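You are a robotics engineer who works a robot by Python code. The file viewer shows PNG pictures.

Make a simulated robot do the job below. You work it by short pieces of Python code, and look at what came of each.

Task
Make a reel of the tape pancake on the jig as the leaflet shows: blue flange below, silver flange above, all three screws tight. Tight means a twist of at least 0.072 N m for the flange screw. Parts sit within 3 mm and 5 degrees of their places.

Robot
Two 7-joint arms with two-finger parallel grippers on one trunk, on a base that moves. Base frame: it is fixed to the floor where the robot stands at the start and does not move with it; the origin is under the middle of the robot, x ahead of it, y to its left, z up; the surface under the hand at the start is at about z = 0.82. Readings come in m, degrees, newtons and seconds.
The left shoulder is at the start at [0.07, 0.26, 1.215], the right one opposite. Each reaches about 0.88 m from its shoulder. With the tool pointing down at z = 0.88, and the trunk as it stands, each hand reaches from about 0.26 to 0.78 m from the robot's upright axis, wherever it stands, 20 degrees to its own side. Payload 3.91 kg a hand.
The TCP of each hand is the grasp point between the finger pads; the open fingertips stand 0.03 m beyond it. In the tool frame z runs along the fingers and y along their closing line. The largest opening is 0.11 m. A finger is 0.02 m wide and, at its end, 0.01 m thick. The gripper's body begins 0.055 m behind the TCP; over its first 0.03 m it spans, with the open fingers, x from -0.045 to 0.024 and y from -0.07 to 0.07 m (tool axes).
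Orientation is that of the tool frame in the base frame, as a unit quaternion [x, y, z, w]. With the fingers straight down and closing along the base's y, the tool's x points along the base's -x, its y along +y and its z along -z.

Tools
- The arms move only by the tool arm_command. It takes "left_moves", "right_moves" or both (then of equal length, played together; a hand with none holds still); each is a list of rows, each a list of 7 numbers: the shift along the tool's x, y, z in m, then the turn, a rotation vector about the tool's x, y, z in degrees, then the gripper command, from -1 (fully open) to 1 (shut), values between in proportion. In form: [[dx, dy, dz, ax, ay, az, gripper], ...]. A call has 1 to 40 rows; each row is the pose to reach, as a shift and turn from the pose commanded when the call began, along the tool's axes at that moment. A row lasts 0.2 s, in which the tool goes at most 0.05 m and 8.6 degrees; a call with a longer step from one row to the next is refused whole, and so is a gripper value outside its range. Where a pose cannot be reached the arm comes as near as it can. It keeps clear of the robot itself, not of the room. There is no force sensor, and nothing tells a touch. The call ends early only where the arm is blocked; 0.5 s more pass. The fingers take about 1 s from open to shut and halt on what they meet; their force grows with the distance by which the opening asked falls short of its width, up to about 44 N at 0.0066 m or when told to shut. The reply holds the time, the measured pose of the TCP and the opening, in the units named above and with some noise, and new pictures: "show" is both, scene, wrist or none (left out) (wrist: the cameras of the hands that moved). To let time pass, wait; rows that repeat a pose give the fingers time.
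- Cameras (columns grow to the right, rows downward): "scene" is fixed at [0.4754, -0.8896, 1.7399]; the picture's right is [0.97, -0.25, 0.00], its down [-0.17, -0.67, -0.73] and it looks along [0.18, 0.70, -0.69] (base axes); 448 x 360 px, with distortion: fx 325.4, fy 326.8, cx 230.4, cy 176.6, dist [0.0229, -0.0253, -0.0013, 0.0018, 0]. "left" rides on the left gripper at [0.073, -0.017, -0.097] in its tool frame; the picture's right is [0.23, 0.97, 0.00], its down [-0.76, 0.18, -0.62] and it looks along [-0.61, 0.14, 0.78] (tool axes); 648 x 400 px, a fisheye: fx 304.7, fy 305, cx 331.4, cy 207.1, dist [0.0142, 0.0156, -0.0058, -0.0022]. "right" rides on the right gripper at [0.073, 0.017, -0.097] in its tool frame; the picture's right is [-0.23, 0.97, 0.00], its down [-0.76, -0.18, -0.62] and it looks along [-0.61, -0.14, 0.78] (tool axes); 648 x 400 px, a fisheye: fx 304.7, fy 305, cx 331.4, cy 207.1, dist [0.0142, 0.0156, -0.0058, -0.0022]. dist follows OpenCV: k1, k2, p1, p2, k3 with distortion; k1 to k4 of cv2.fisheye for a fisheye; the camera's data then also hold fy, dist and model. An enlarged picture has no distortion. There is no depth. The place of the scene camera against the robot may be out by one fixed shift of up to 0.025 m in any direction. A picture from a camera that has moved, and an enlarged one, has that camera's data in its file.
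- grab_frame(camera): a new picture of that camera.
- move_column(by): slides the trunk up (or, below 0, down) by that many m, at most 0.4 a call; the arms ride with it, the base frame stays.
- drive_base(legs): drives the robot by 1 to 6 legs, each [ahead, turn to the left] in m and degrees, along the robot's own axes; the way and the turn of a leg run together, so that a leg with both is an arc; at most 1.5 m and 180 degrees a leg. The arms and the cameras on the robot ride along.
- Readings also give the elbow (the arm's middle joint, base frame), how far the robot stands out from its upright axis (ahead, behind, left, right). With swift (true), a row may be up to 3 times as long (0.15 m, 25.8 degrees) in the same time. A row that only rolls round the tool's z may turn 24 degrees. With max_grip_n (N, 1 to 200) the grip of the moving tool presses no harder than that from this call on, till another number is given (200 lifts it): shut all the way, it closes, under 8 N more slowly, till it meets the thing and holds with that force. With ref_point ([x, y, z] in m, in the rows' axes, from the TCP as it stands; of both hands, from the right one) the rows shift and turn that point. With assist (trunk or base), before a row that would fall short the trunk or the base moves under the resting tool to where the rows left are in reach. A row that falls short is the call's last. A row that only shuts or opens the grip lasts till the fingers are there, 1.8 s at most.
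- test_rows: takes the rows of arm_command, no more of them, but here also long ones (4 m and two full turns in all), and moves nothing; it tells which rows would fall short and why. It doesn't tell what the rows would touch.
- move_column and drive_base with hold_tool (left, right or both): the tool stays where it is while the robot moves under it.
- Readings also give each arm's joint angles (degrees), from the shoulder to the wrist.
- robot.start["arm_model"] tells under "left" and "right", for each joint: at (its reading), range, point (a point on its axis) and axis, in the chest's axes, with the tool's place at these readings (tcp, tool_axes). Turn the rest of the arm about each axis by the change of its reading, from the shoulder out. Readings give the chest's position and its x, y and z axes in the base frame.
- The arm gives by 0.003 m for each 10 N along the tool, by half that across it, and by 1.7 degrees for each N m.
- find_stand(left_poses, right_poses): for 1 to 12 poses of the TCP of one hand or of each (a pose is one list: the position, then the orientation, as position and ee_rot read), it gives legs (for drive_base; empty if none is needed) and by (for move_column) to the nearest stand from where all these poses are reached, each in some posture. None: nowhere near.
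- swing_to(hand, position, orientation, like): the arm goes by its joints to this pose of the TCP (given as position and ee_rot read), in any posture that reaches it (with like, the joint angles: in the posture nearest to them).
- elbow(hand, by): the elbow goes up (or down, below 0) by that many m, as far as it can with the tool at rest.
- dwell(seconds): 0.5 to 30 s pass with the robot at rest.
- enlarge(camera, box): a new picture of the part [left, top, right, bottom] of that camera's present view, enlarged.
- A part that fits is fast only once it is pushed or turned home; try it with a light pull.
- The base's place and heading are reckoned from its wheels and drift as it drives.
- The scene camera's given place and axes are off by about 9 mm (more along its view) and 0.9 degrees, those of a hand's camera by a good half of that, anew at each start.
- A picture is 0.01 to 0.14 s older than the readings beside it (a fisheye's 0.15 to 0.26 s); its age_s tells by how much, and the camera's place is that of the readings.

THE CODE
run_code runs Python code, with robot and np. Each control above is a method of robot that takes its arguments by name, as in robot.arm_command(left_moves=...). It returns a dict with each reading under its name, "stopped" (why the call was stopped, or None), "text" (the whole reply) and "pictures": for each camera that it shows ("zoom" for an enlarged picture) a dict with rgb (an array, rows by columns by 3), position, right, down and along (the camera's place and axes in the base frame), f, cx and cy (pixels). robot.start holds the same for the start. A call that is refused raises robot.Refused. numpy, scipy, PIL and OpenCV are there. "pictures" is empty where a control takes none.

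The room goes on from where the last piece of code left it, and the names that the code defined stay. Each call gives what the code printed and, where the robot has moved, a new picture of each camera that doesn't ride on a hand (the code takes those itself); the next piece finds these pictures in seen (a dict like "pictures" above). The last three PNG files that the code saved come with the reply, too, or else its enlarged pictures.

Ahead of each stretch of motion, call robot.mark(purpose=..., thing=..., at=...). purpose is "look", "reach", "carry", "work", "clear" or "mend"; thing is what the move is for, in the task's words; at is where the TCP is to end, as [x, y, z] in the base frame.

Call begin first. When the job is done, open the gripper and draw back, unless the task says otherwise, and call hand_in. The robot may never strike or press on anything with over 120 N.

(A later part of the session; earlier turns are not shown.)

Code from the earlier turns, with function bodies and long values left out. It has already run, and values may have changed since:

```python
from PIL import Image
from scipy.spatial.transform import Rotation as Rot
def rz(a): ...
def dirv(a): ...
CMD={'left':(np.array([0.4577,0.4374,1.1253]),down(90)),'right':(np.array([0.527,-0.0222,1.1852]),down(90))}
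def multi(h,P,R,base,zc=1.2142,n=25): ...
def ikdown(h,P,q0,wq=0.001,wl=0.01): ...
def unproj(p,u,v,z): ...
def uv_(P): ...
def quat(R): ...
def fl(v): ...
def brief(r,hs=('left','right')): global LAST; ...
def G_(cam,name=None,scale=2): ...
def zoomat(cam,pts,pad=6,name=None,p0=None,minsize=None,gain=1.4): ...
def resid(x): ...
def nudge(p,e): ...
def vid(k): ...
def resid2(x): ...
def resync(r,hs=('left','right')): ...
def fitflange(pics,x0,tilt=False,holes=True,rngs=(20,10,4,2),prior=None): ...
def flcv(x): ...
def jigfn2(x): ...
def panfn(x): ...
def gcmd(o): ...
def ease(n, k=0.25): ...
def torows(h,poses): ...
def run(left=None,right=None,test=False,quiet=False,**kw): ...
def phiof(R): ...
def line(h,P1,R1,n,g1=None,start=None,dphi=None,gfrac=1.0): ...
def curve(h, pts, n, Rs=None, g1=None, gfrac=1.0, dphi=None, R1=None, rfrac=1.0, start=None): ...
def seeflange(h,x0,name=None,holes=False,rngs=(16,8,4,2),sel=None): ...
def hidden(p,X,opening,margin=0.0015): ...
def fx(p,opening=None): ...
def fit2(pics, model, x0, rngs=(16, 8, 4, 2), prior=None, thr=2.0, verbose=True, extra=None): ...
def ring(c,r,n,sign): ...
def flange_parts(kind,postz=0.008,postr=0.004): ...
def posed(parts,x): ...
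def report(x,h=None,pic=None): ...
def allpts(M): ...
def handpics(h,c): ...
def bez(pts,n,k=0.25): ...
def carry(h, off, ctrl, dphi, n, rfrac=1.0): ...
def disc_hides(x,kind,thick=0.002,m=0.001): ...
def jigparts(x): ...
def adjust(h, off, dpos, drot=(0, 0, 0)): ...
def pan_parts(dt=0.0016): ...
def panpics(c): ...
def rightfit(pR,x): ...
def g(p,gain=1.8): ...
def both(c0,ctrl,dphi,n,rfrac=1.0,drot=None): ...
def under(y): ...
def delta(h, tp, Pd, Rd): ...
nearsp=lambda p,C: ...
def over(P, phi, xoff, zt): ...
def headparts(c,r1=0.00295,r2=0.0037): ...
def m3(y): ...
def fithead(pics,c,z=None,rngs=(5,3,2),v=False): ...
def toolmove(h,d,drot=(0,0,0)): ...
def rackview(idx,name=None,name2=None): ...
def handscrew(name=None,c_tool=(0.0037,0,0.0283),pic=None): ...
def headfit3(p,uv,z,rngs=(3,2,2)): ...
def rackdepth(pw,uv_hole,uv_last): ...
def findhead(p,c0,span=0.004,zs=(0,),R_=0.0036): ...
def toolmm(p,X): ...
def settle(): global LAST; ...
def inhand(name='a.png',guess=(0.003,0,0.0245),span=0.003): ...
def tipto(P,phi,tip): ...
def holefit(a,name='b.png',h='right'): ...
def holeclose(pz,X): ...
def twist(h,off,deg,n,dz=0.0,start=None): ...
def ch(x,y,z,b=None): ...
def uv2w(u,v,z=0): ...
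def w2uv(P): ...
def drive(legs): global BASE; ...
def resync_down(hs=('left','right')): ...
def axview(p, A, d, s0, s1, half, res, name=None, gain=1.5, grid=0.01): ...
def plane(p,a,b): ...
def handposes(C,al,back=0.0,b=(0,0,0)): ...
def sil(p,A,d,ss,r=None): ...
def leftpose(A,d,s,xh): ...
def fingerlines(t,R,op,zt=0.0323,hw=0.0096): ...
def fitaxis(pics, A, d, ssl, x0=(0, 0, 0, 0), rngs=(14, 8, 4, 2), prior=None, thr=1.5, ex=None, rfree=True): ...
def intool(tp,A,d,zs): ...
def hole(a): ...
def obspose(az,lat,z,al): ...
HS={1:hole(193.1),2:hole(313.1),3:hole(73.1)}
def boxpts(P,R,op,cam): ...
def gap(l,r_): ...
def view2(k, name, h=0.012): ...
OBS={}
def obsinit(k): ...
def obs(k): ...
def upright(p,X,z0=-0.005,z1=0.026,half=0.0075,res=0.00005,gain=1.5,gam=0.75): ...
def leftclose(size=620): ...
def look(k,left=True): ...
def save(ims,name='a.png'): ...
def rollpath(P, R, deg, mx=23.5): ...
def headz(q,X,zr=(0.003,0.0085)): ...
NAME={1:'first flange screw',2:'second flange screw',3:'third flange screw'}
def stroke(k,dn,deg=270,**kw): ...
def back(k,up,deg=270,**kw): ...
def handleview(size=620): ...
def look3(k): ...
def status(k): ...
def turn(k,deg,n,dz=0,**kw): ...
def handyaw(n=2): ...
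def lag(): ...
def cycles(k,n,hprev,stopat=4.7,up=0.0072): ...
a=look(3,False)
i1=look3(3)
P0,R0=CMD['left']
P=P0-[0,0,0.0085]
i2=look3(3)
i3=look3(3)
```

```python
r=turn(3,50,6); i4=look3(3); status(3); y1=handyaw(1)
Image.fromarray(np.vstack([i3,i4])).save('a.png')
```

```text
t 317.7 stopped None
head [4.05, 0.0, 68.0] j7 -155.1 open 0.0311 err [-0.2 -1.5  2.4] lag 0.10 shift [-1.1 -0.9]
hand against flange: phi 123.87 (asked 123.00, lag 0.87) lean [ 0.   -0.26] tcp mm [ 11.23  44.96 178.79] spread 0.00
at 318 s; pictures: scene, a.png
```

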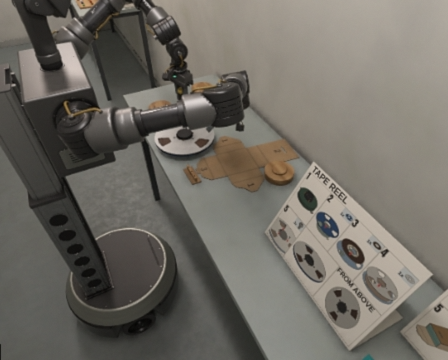

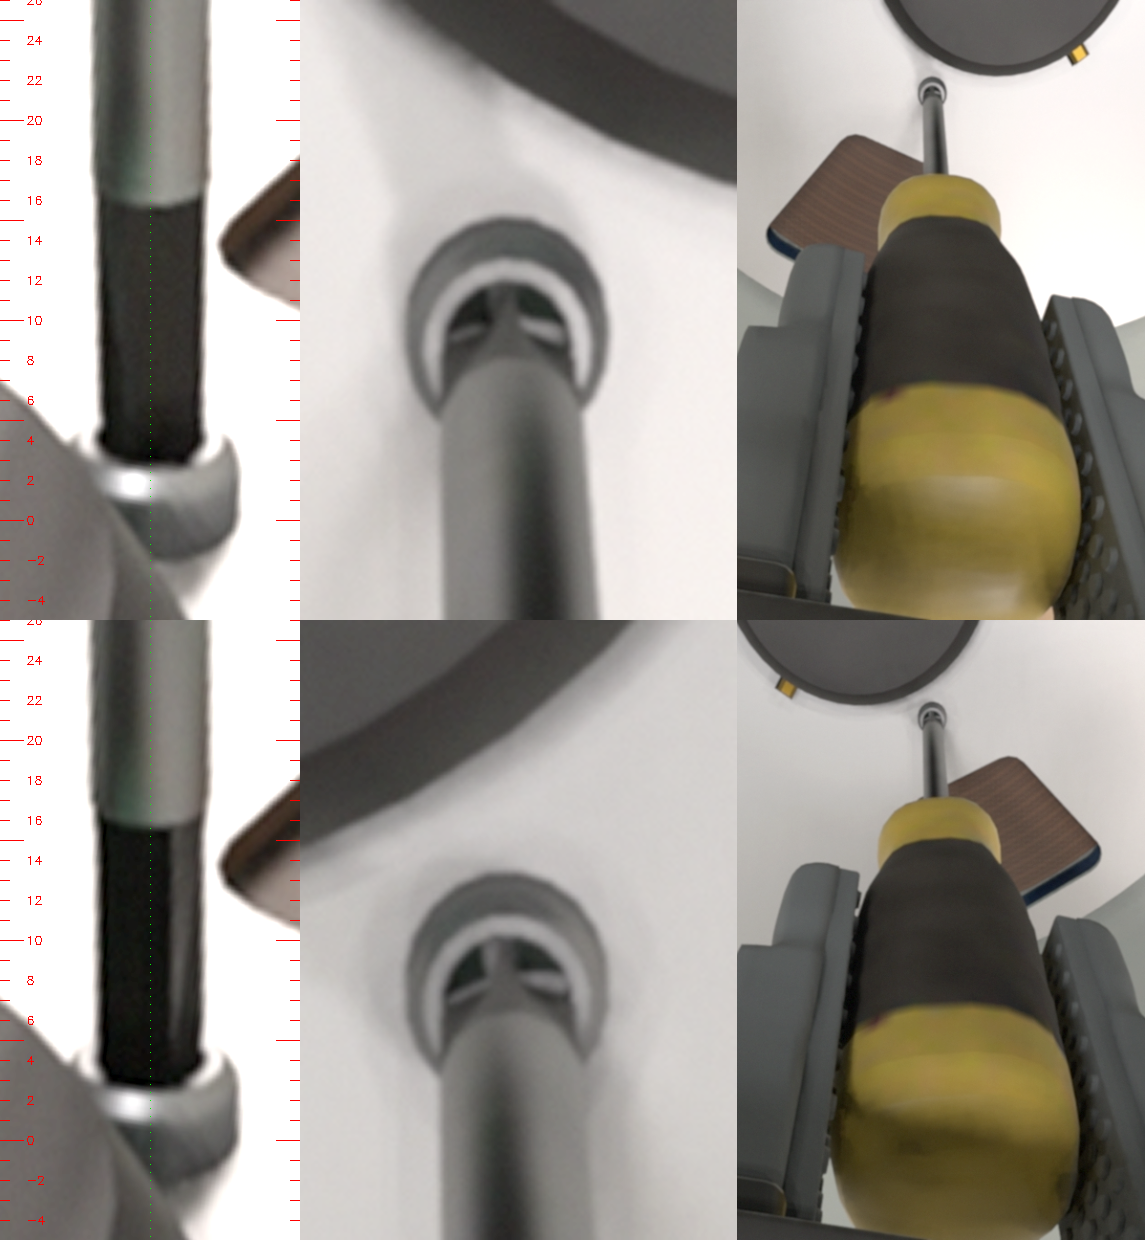

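```python
r=turn(3,-7,3); i5=look3(3); status(3); y1=handyaw(1)
Image.fromarray(np.vstack([i4,i5])).save('a.png')
```

```text
t 319.1 stopped None
head [4.08, 0.0, 72.0] j7 -149.0 open 0.0311 err [ 0.1 -1.1  2.4] lag -0.38 shift [-0.8 -0.9]
hand against flange: phi 130.27 (asked 130.00, lag 0.27) lean [-0.24 -0.07] tcp mm [ 12.38  43.82 179.13] spread 0.00
at 320 s; pictures: scene, a.png
```

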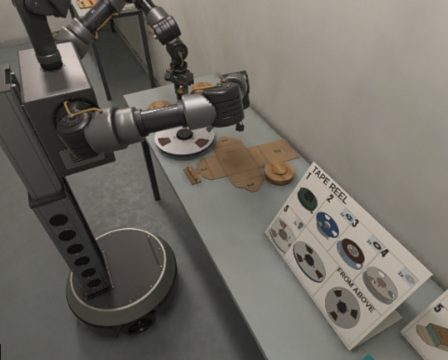

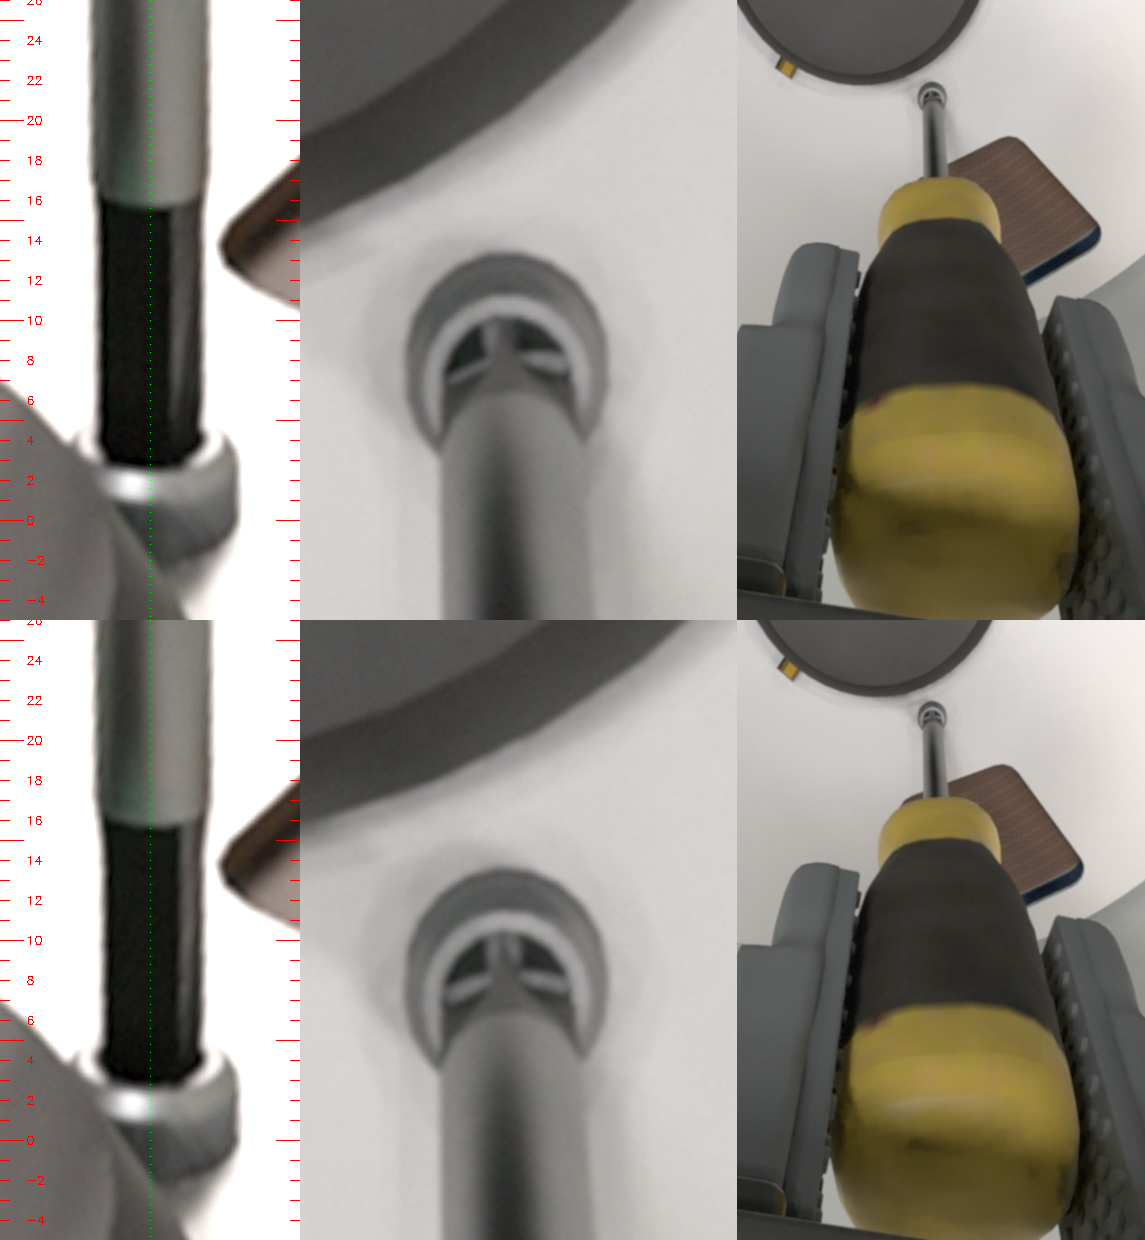

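```python
P0,R0=CMD['left']; print(P0)
Pa=P0+[0,0,0.009]
P=P0+HS[1]-HS[3]+[0.0015,0.0013,0]; P[2]=1.0465
pl=line('left',Pa,R0,2)
robot.mark(purpose='clear',thing='third flange screw',at=fl(Pa))
r=run(left=pl,quiet=True); a3=look(3); print(headz(look.q,OBS[3]['X']))
pl=curve('left',[Pa+[0,0,0.036],P+[0,0.003,0.028],P],8,dphi=44)
pl+=rollpath(P,pl[-1][1],-(209-44))
print(np.round([p[2]-1.0331 for p,_,_ in pl[:8]],4),phiof(pl[-1][1]))
robot.mark(purpose='reach',thing='first flange screw',at=fl(P))
r=run(left=pl); settle()
obsinit(1); a=look3(1); print(headz(look.q,OBS[1]['X'])); save([a3,a]); y1=handyaw(1)
```

```text
[0.5616 0.374  1.0314]
t 320.4 stopped None
(np.float64(4.11), np.float64(-0.1), 75)
[0.0116 0.0228 0.0313 0.0343 0.0331 0.0271 0.0176 0.0134] -21.000000000000053
t 324.3 stopped None
left [0.5024 0.3173 1.0474] phi -21.1 z [ 0.004 -0.002 -1.   ] open 0.0311 [121.4, 12.8, -109.9, 123.2, -62.8, 18.8, 75.3] err mm [-0.6 -1.8  0.9]
(np.float64(7.26), np.float64(-0.1), 30)
hand against flange: phi -20.65 (asked -21.00, lag 0.35) lean [0.25 0.16] tcp mm [-45.7   -9.1  192.65] spread 0.00
at 325 s; pictures: scene, a.png
```

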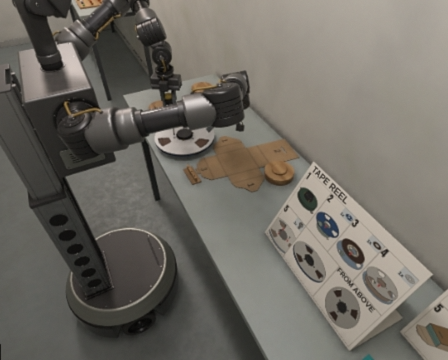

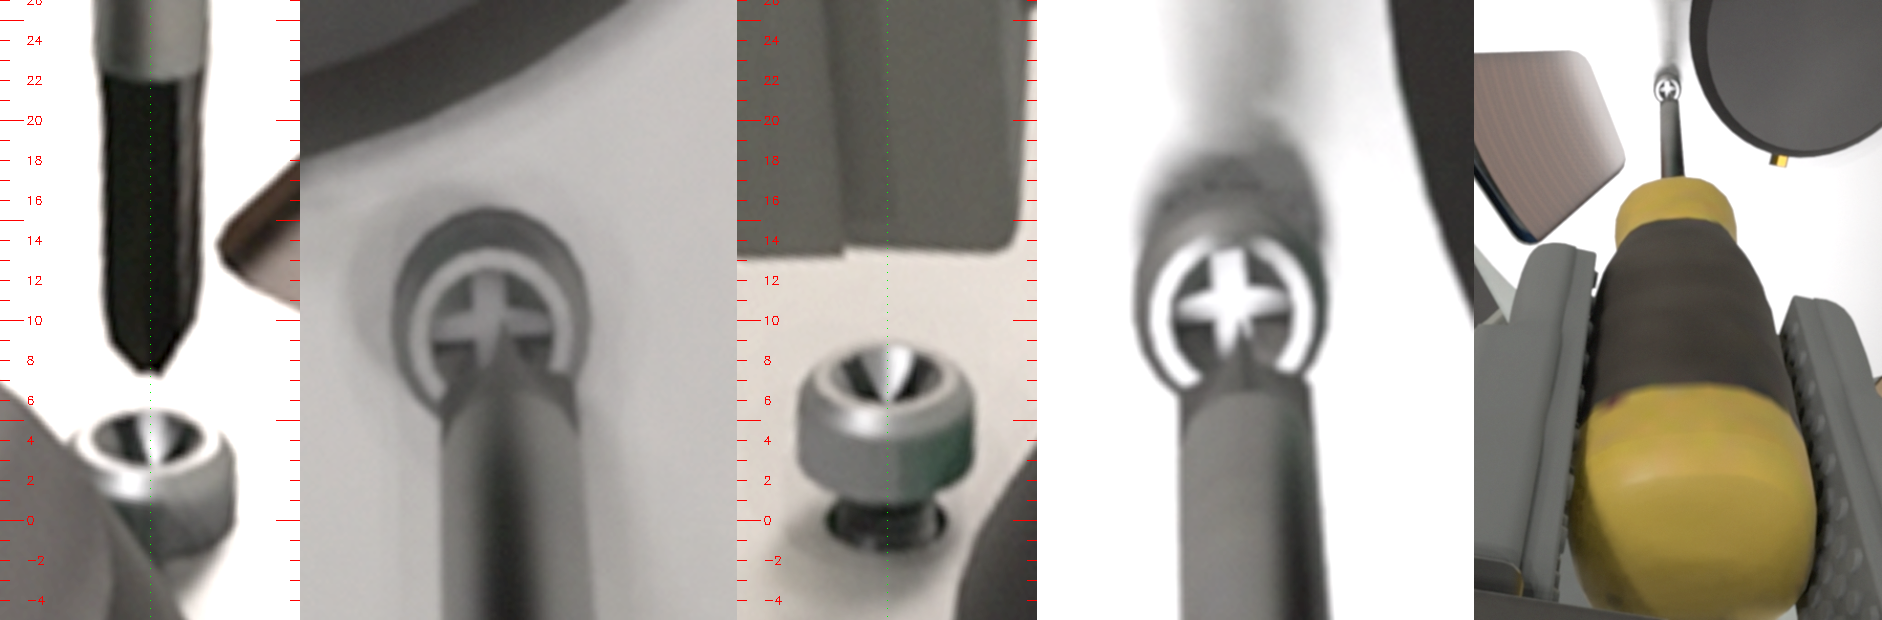

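```python
ECC=np.array([-0.0026,-0.0003,0.177])
def runtip(path,**kw):
    P0,R0=CMD['left']; rows=[]
    for P,R,g_ in path:
        dd_=R0.T@(P+R@ECC-P0-R0@ECC); rows.append(fl(np.round(dd_,6))+fl(np.round(np.degrees(Rot.from_matrix(R0.T@R).as_rotvec()),4))+[g_])
    try: r=robot.arm_command(left_moves=rows,ref_point=fl(ECC),**kw)
    except robot.Refused as e:
        print('refused:',e); raise
    CMD['left']=(path[-1][0],path[-1][1]); brief(r,[] if not r['stopped'] else ['left'])
    if r['stopped'] or 'short' in r['text']: print(r['text'])
    return r
def abouttip(path,P,R): c=P+R@ECC; return [(c+(p-P)-Rr@ECC,Rr,g_) for p,Rr,g_ in path]
def stroke(k,dn,deg=270,side=(0,0),**kw):
    P0,R0=CMD['left']; P=P0-[0,0,dn]+R0@[side[0],side[1],0]; robot.mark(purpose='work',thing=NAME[k],at=fl(P))
    pa=line('left',P,R0,3) if side==(0,0) else curve('left',[P+[0,0,dn*0.7],P],4)
    return runtip(pa+abouttip(rollpath(P,R0,deg),P,R0),**kw)
def back(k,up,deg=270,**kw):
    P0,R0=CMD['left']; P=P0+[0,0,up]; robot.mark(purpose='work',thing=NAME[k],at=fl(P))
    return runtip(line('left',P,R0,2)+abouttip(rollpath(P,R0,-deg),P,R0),**kw)
def turn(k,deg,n,**kw):
    P0,R0=CMD['left']; robot.mark(purpose='work',thing=NAME[k],at=fl(P0))
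    r=runtip(abouttip([(P0,R0@rz(deg*s),1.0) for s in ease(n)],P0,R0),**kw); settle(); return r
r=stroke(1,0.0115,225,side=(0.0006,-0.00045)); i0=look3(1); status(1); save([i0])
```

```text
t 328.4 stopped None
head [6.6, -0.1, 29.0] j7 -148.3 open 0.031 err [ 1.4 -1.2  1.4] lag -0.23 shift [0.6 1.1]
at 328 s; pictures: scene, a.png
```

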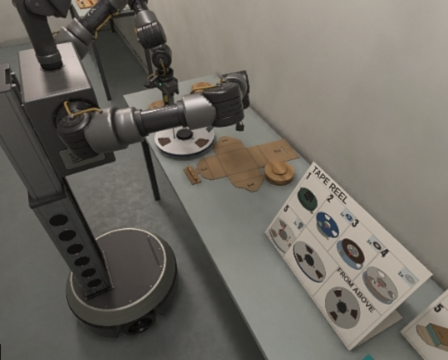

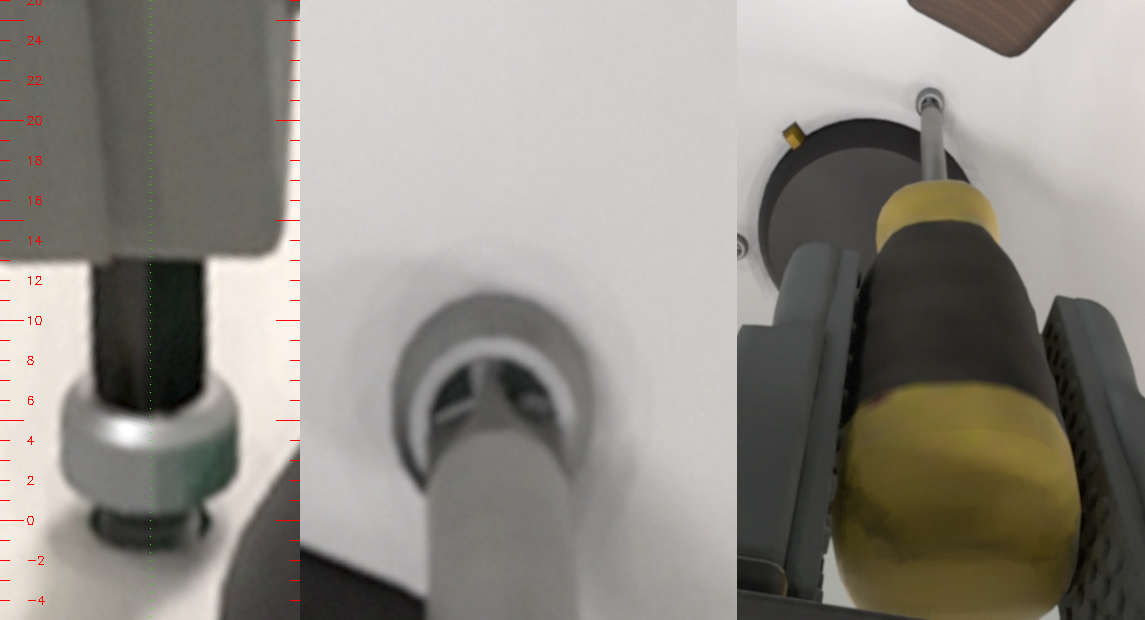

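```python
y1=handyaw(1); print('axis at tip',(y1[3:5]+np.radians(y1[1:3])*177).round(2),'screw',(47.5*dirv(193.1))[:2].round(2))
r=back(1,0.0078); settle(); i1=look3(1); status(1); y1=handyaw(1); print('axis at tip',(y1[3:5]+np.radians(y1[1:3])*177).round(2))
Image.fromarray(np.vstack([i0,i1])).save('a.png')
```

```text
hand against flange: phi 115.08 (asked 114.00, lag 1.08) lean [ 0.08 -0.43] tcp mm [-50.69 -10.86 181.49] spread 0.00
axis at tip [-50.46 -12.19] screw [-46.26 -10.77]
t 332.0 stopped None
head [6.69, -0.1, 37.0] j7 120.7 open 0.0307 err [-0.4 -1.5 -0.3] lag 0.24 shift [0.5 0.5]
hand against flange: phi 24.20 (asked 24.00, lag 0.20) lean [0.21 0.33] tcp mm [-48.63  -8.95 188.48] spread 0.00
axis at tip [-47.97  -7.92]
at 332 s; pictures: scene, a.png
```

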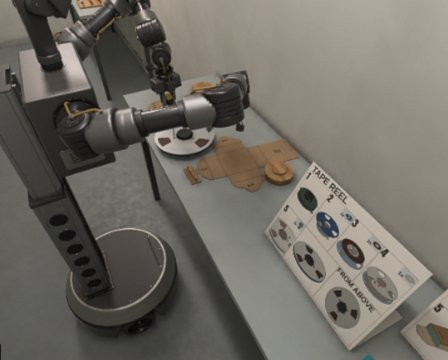

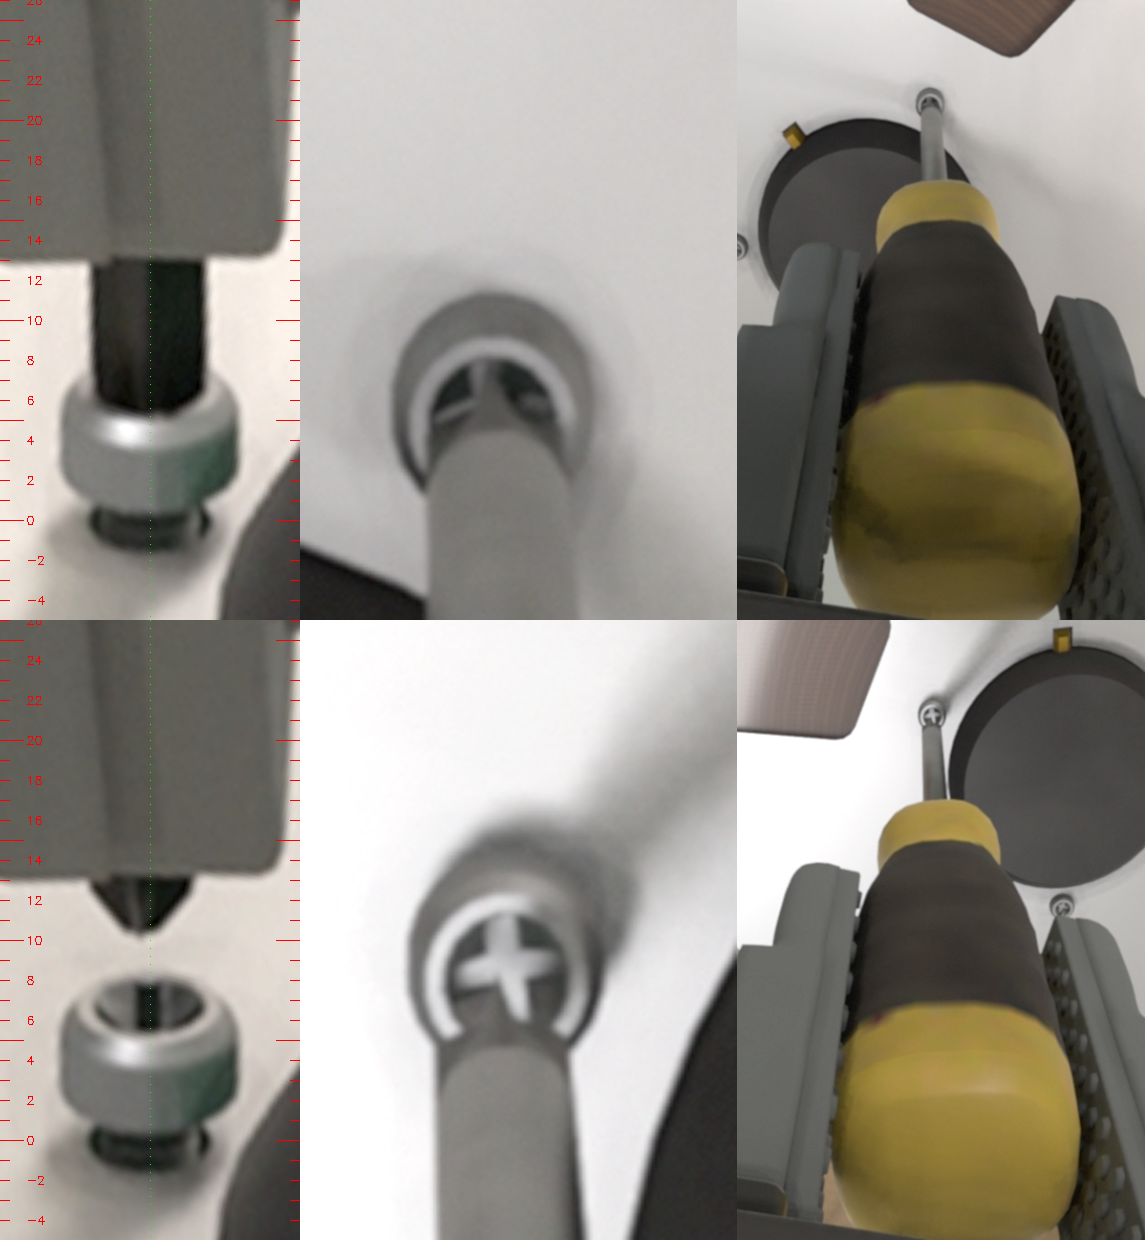

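```python
ECC=np.array([-0.0040,-0.0003,0.177])
r=stroke(1,0.0082,270,side=(0.0013,0.0),max_grip_n=22); i0=look3(1); status(1)
r=back(1,0.0078); i1=look3(1); status(1)
Image.fromarray(np.vstack([i0,i1])).save('a.png')
```

```text
t 336.7 stopped None
head [6.12, -0.1, 26.0] j7 -147.0 open 0.0301 err [-2.  -0.7  1.9] lag 0.01 shift [ 0.8 -0.1]
t 340.4 stopped None
head [6.12, -0.1, 40.0] j7 120.7 open 0.0301 err [-0.2 -2.5 -0.1] lag -0.08 shift [ 1.6 -0.3]
at 340 s; pictures: scene, a.png
```

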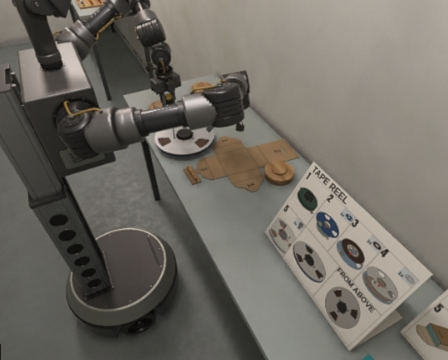

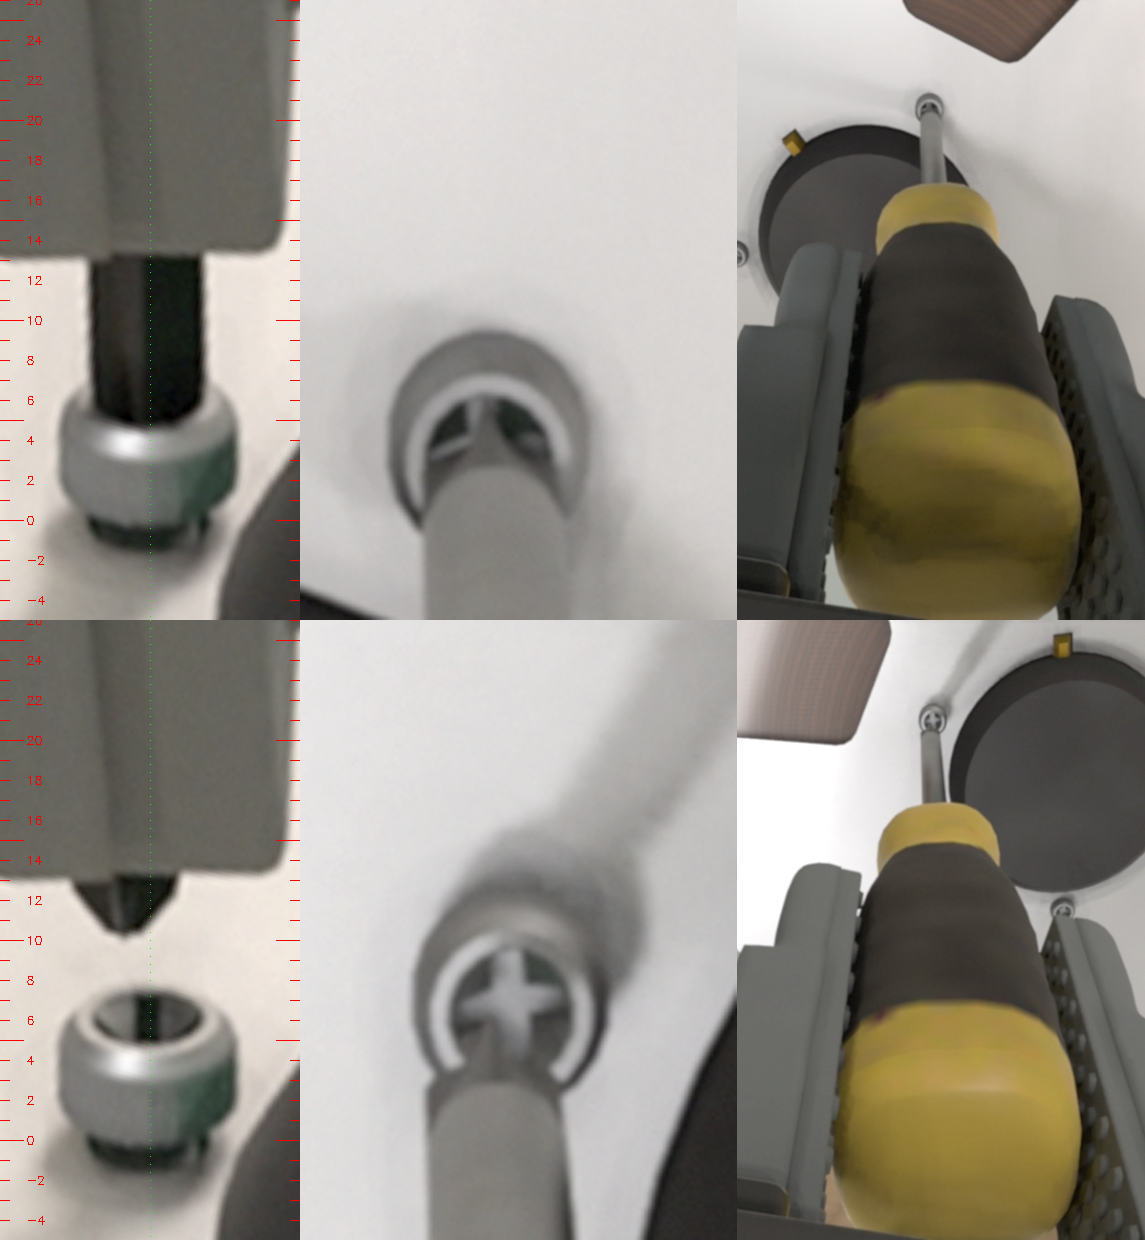

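```python
P0,R0=CMD['left']; P=P0-[0,0,0.0090]+R0@[0.0012,0.0008,0]; P2=P+R0@[-0.0045,0,0]
ECC=np.array([-0.0008,0.0001,0.177])
robot.mark(purpose='work',thing=NAME[1],at=fl(P2))
pa=curve('left',[P+[0,0,0.006],P],4)+line('left',P2,R0,3,start=(P,R0,1.0))
r=runtip(pa+abouttip(rollpath(P2,R0,270),P2,R0)); i0=look3(1); status(1)
r=back(1,0.0084); i1=look3(1); status(1)
Image.fromarray(np.vstack([i0,i1])).save('a.png')
```

```text
t 345.1 stopped None
head [5.46, 0.1, 25.0] j7 -147.9 open 0.029 err [-1.4 -1.   1.4] lag 0.24 shift [-2.1  2.1]
t 348.7 stopped None
head [5.46, -0.1, 41.0] j7 120.0 open 0.029 err [1.  0.1 1.1] lag -0.33 shift [ 3.6 -0.4]
at 349 s; pictures: scene, a.png
```

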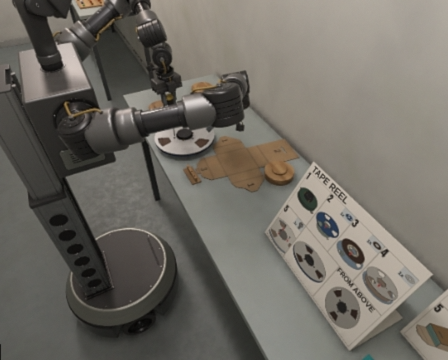

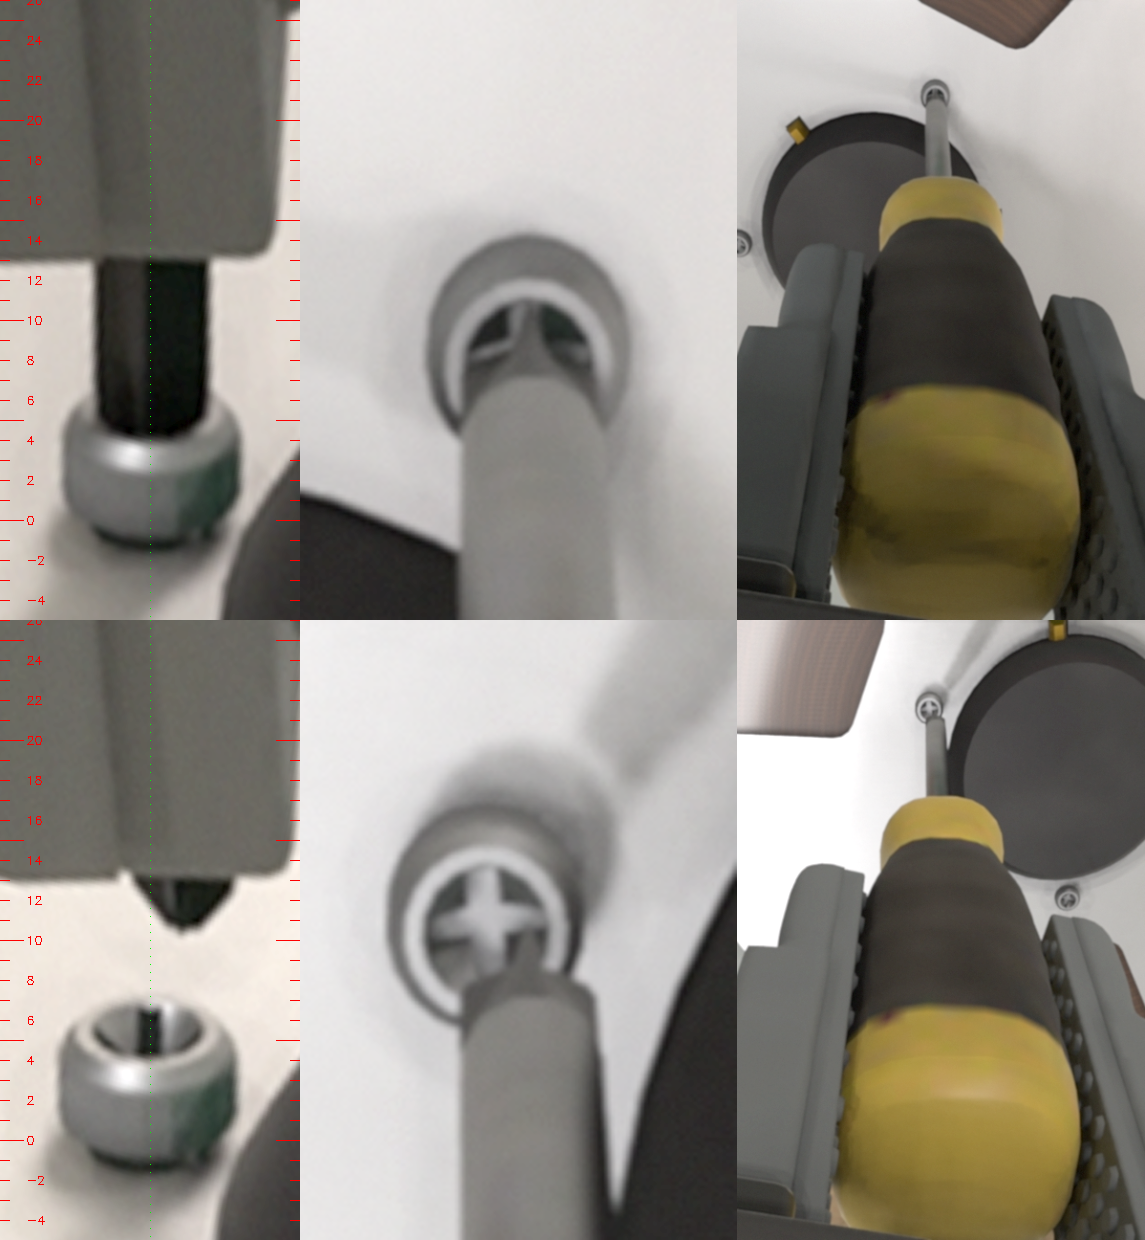

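```python
ECC=np.array([-0.0012,0.0009,0.177])
r=stroke(1,0.0088,270,side=(0.0007,-0.0016)); i0=look3(1); status(1)
r=back(1,0.0078); i1=look3(1); status(1)
Image.fromarray(np.vstack([i0,i1])).save('a.png')
```

```text
t 352.9 stopped None
head [4.86, -0.1, 27.0] j7 -147.9 open 0.0294 err [ 0.4 -1.5  0.3] lag 0.01 shift [-0.4 -1.5]
t 356.6 stopped None
head [4.89, -0.1, 43.0] j7 120.6 open 0.0294 err [-0.5 -1.   0.1] lag -0.33 shift [ 1.1 -1.2]
at 357 s; pictures: scene, a.png
```

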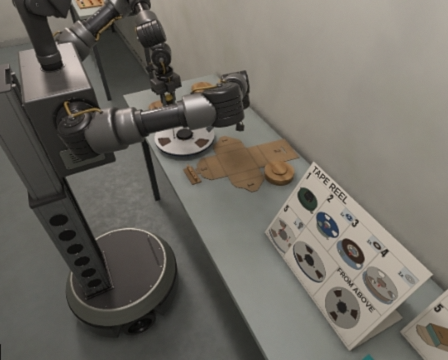

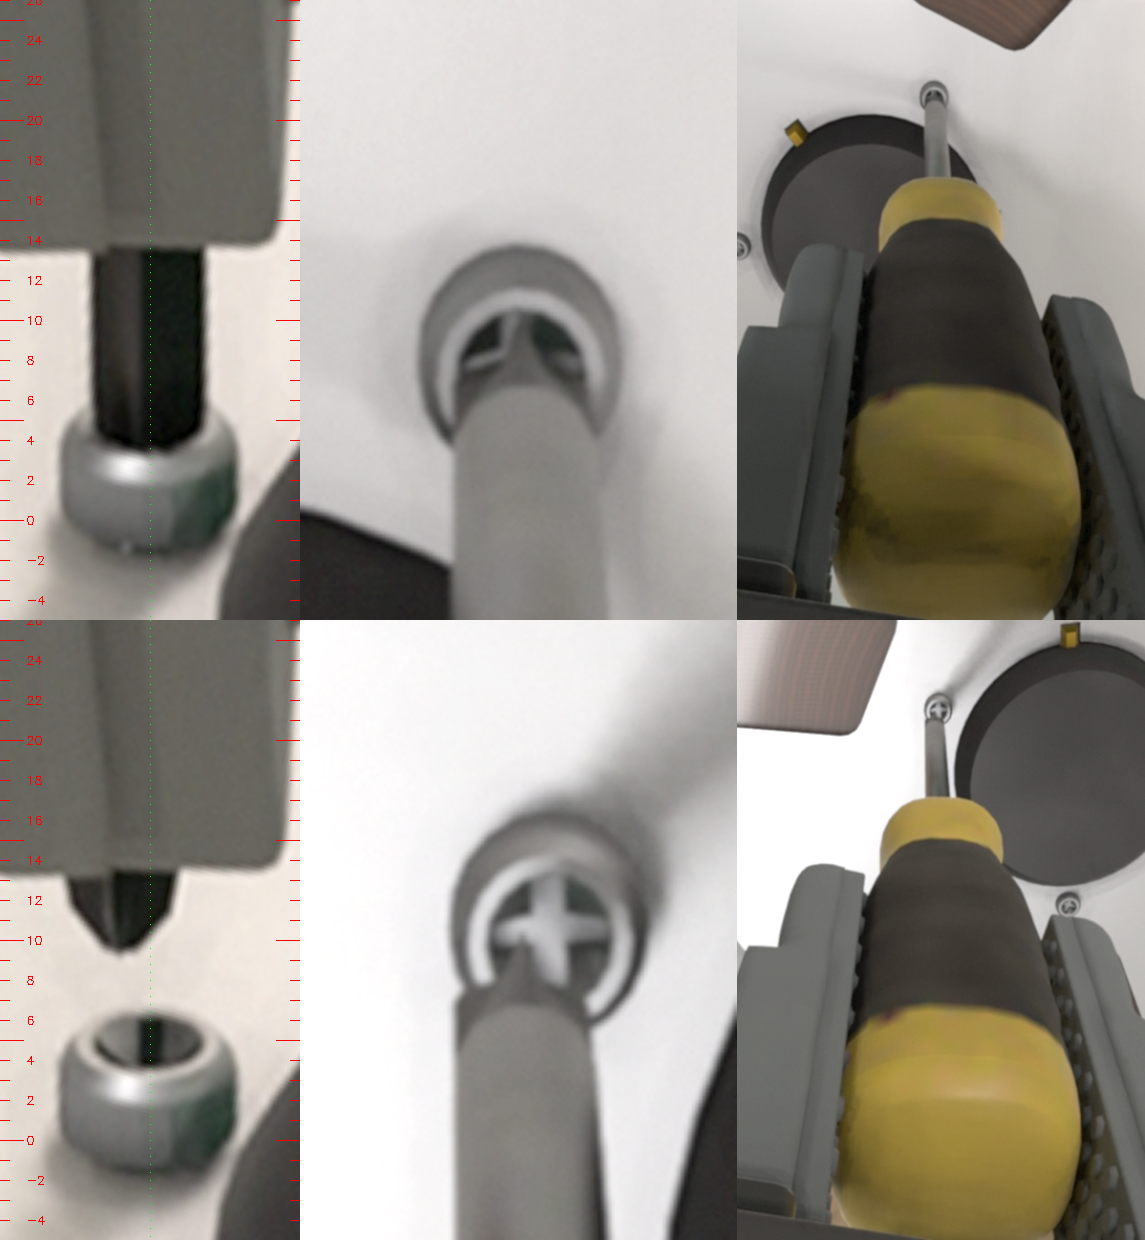

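```python
r=stroke(1,0.0083,270,side=(0.0004,0.0011)); i0=look3(1); status(1)
r=back(1,0.0078,180); i1=look3(1); status(1)
Image.fromarray(np.vstack([i0,i1])).save('a.png')
```

```text
t 360.6 stopped None
head [4.17, -0.2, 30.0] j7 -148.4 open 0.0294 err [-1.  -0.4 -0. ] lag -0.23 shift [ 1.9 -1.9]
t 363.5 stopped None
head [4.32, -0.2, 42.0] j7 30.3 open 0.0294 err [ 0.6 -0.4  2.1] lag -0.23 shift [ 2.5 -2.8]
at 364 s; pictures: scene, a.png
```

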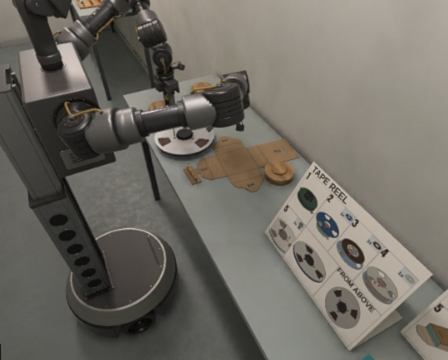

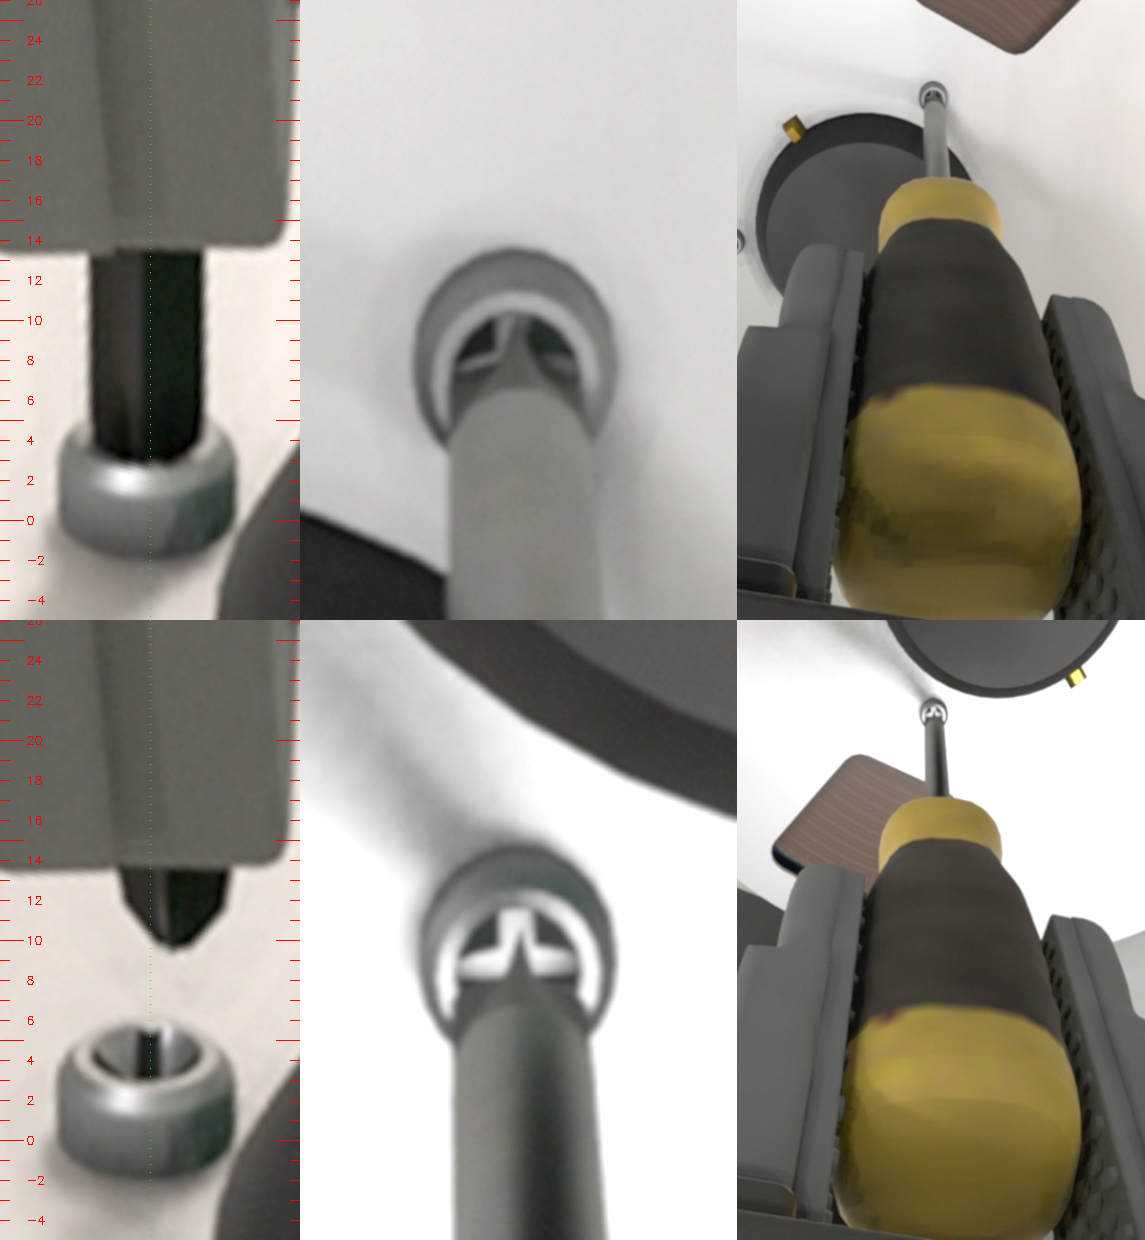

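```python
P0,R0=CMD['left']; P=P0-[0,0,0.0088]+R0@[-0.0009,0,0]; robot.mark(purpose='work',thing=NAME[1],at=fl(P))
ECC=np.array([-0.0017,0.0005,0.177])
r=runtip(curve('left',[P+[0,0,0.006],P],4)+abouttip([(P,R0@rz(150*s),1.0) for s in ease(12)],P,R0),max_grip_n=12); settle()
i2=look3(1); status(1); y1=handyaw(1)
Image.fromarray(np.vstack([i0,i2])).save('a.png')
```

```text
t 367.2 stopped None
head [4.02, -0.1, 37.0] j7 -118.2 open 0.0294 err [1.2 0.2 2.1] lag 0.16 shift [-0.9 -0.7]
hand against flange: phi 144.72 (asked 144.00, lag 0.72) lean [-0.05 -0.75] tcp mm [-47.88 -10.62 178.46] spread 0.00
at 368 s; pictures: scene, a.png
```

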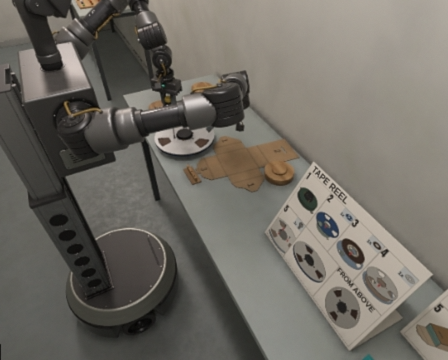

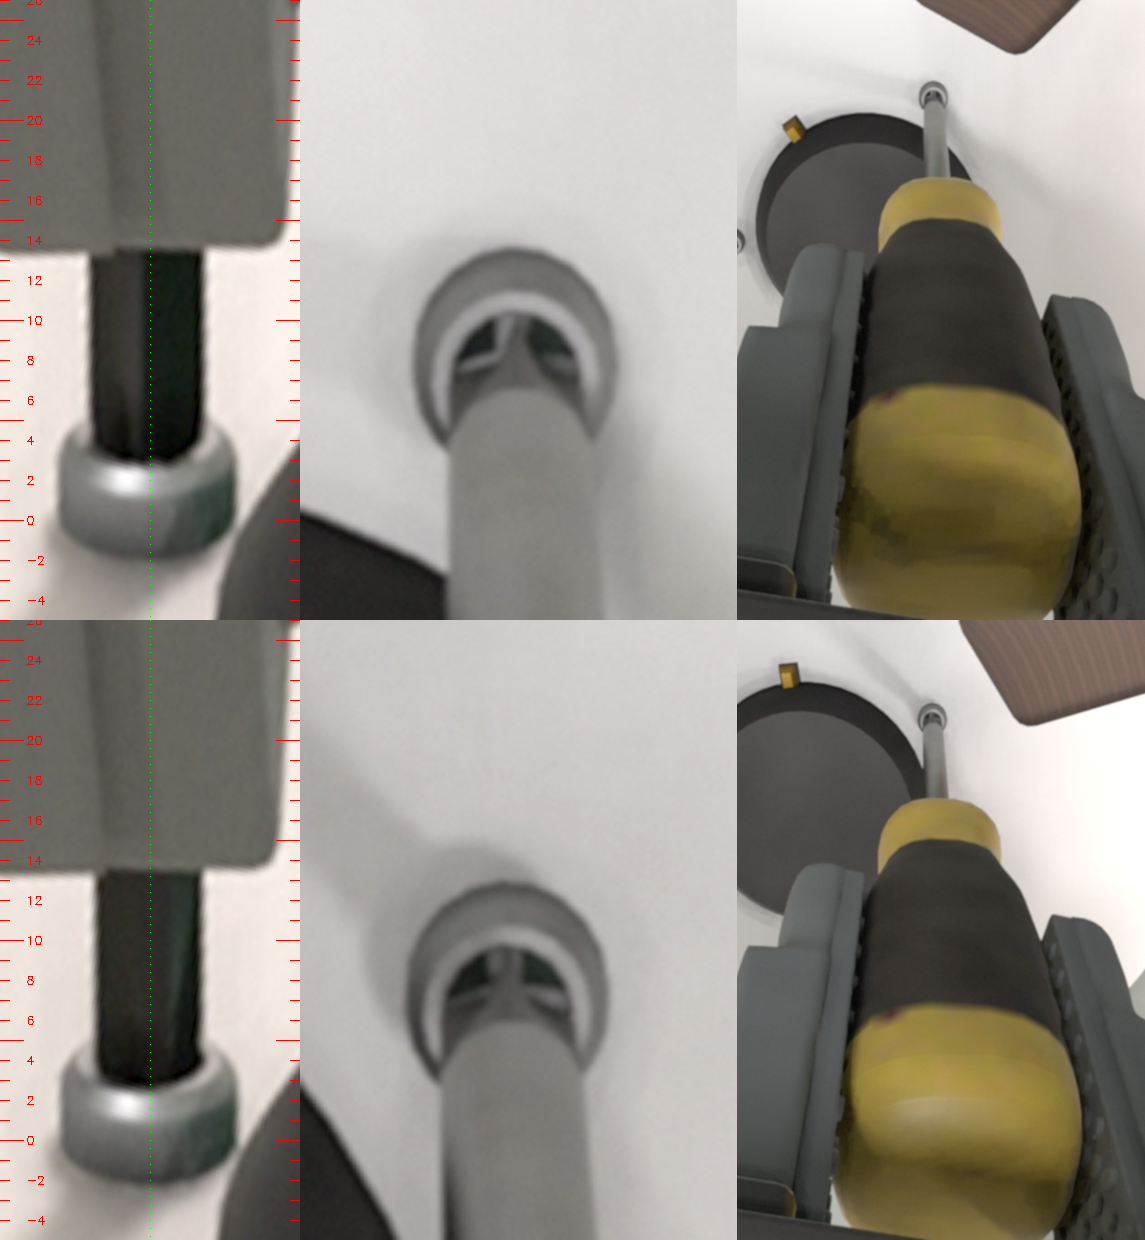

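```python
r=turn(1,40,5); i3=look3(1); status(1); y1=handyaw(1)
Image.fromarray(np.vstack([i2,i3])).save('a.png')
```

```text
t 369.1 stopped None
head [5.94, -0.1, 30.0] j7 -157.5 open 0.0292 err [ 0.5 -1.5  2.5] lag 0.36 shift [-0.1 -0.3]
hand against flange: phi 105.09 (asked 104.00, lag 1.09) lean [-0.17 -0.07] tcp mm [-48.57 -11.53 178.45] spread 0.00
at 370 s; pictures: scene, a.png
```

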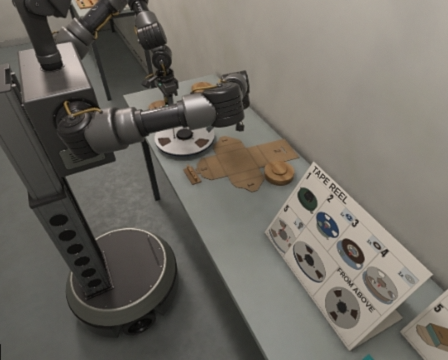

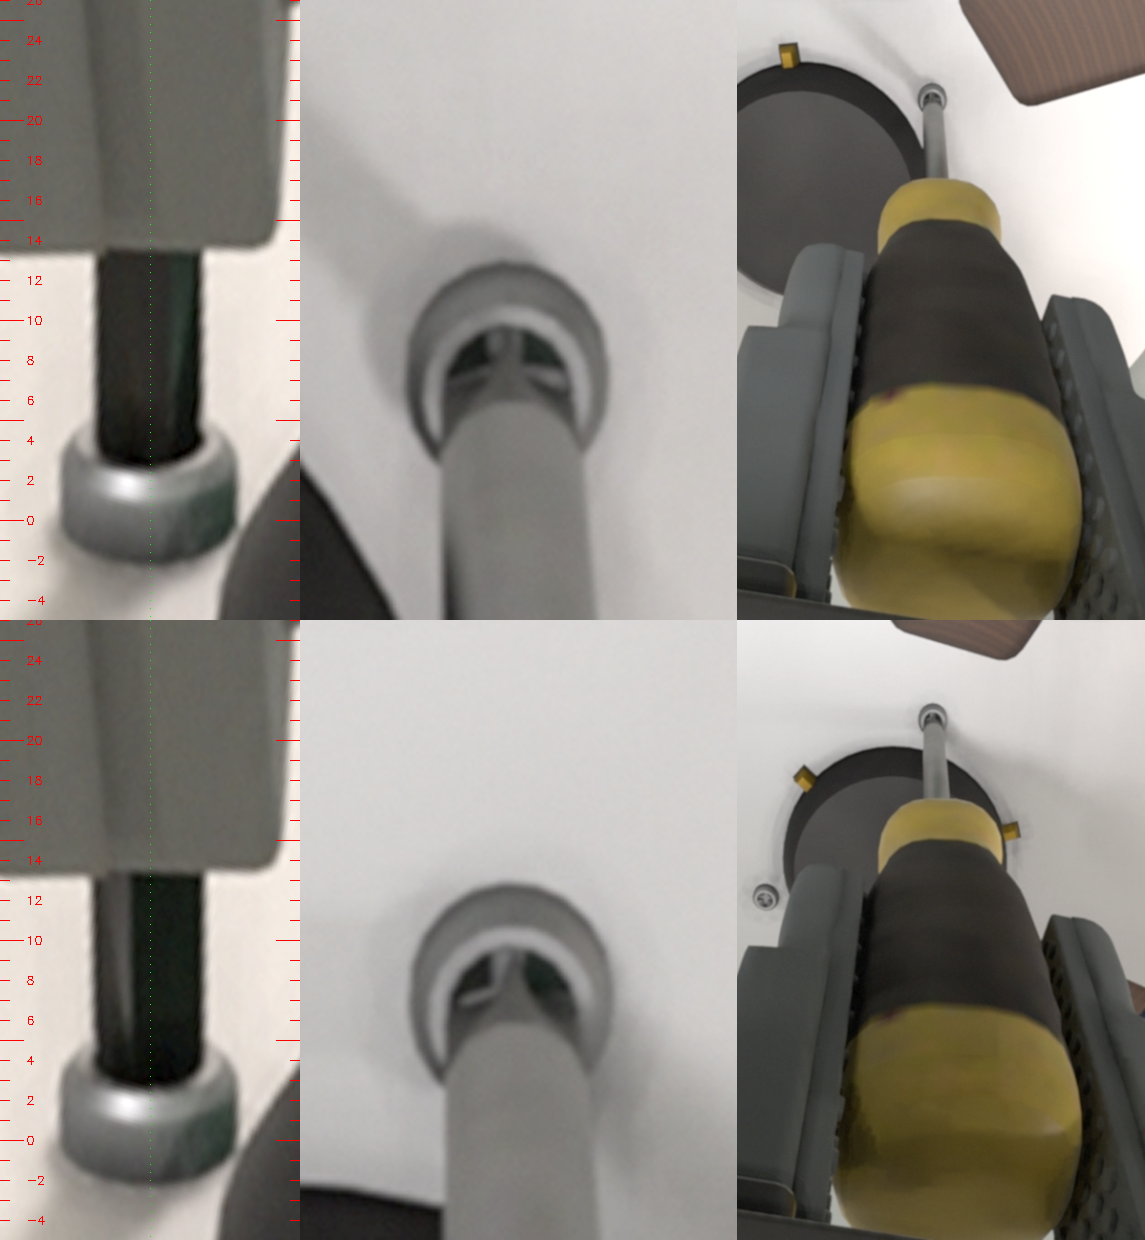

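```python
r=turn(1,10,3); i4=look3(1); status(1); y1=handyaw(1)
Image.fromarray(np.vstack([i3,i4])).save('a.png')
```

```text
t 370.5 stopped None
head [6.09, 0.0, 32.0] j7 -167.4 open 0.0294 err [ 0.  -0.8  1.5] lag 0.93 shift [-0.8 -0.6]
hand against flange: phi 95.33 (asked 94.00, lag 1.33) lean [-0.21 -0.22] tcp mm [-48.83 -10.53 178.47] spread 0.00
at 371 s; pictures: scene, a.png
```

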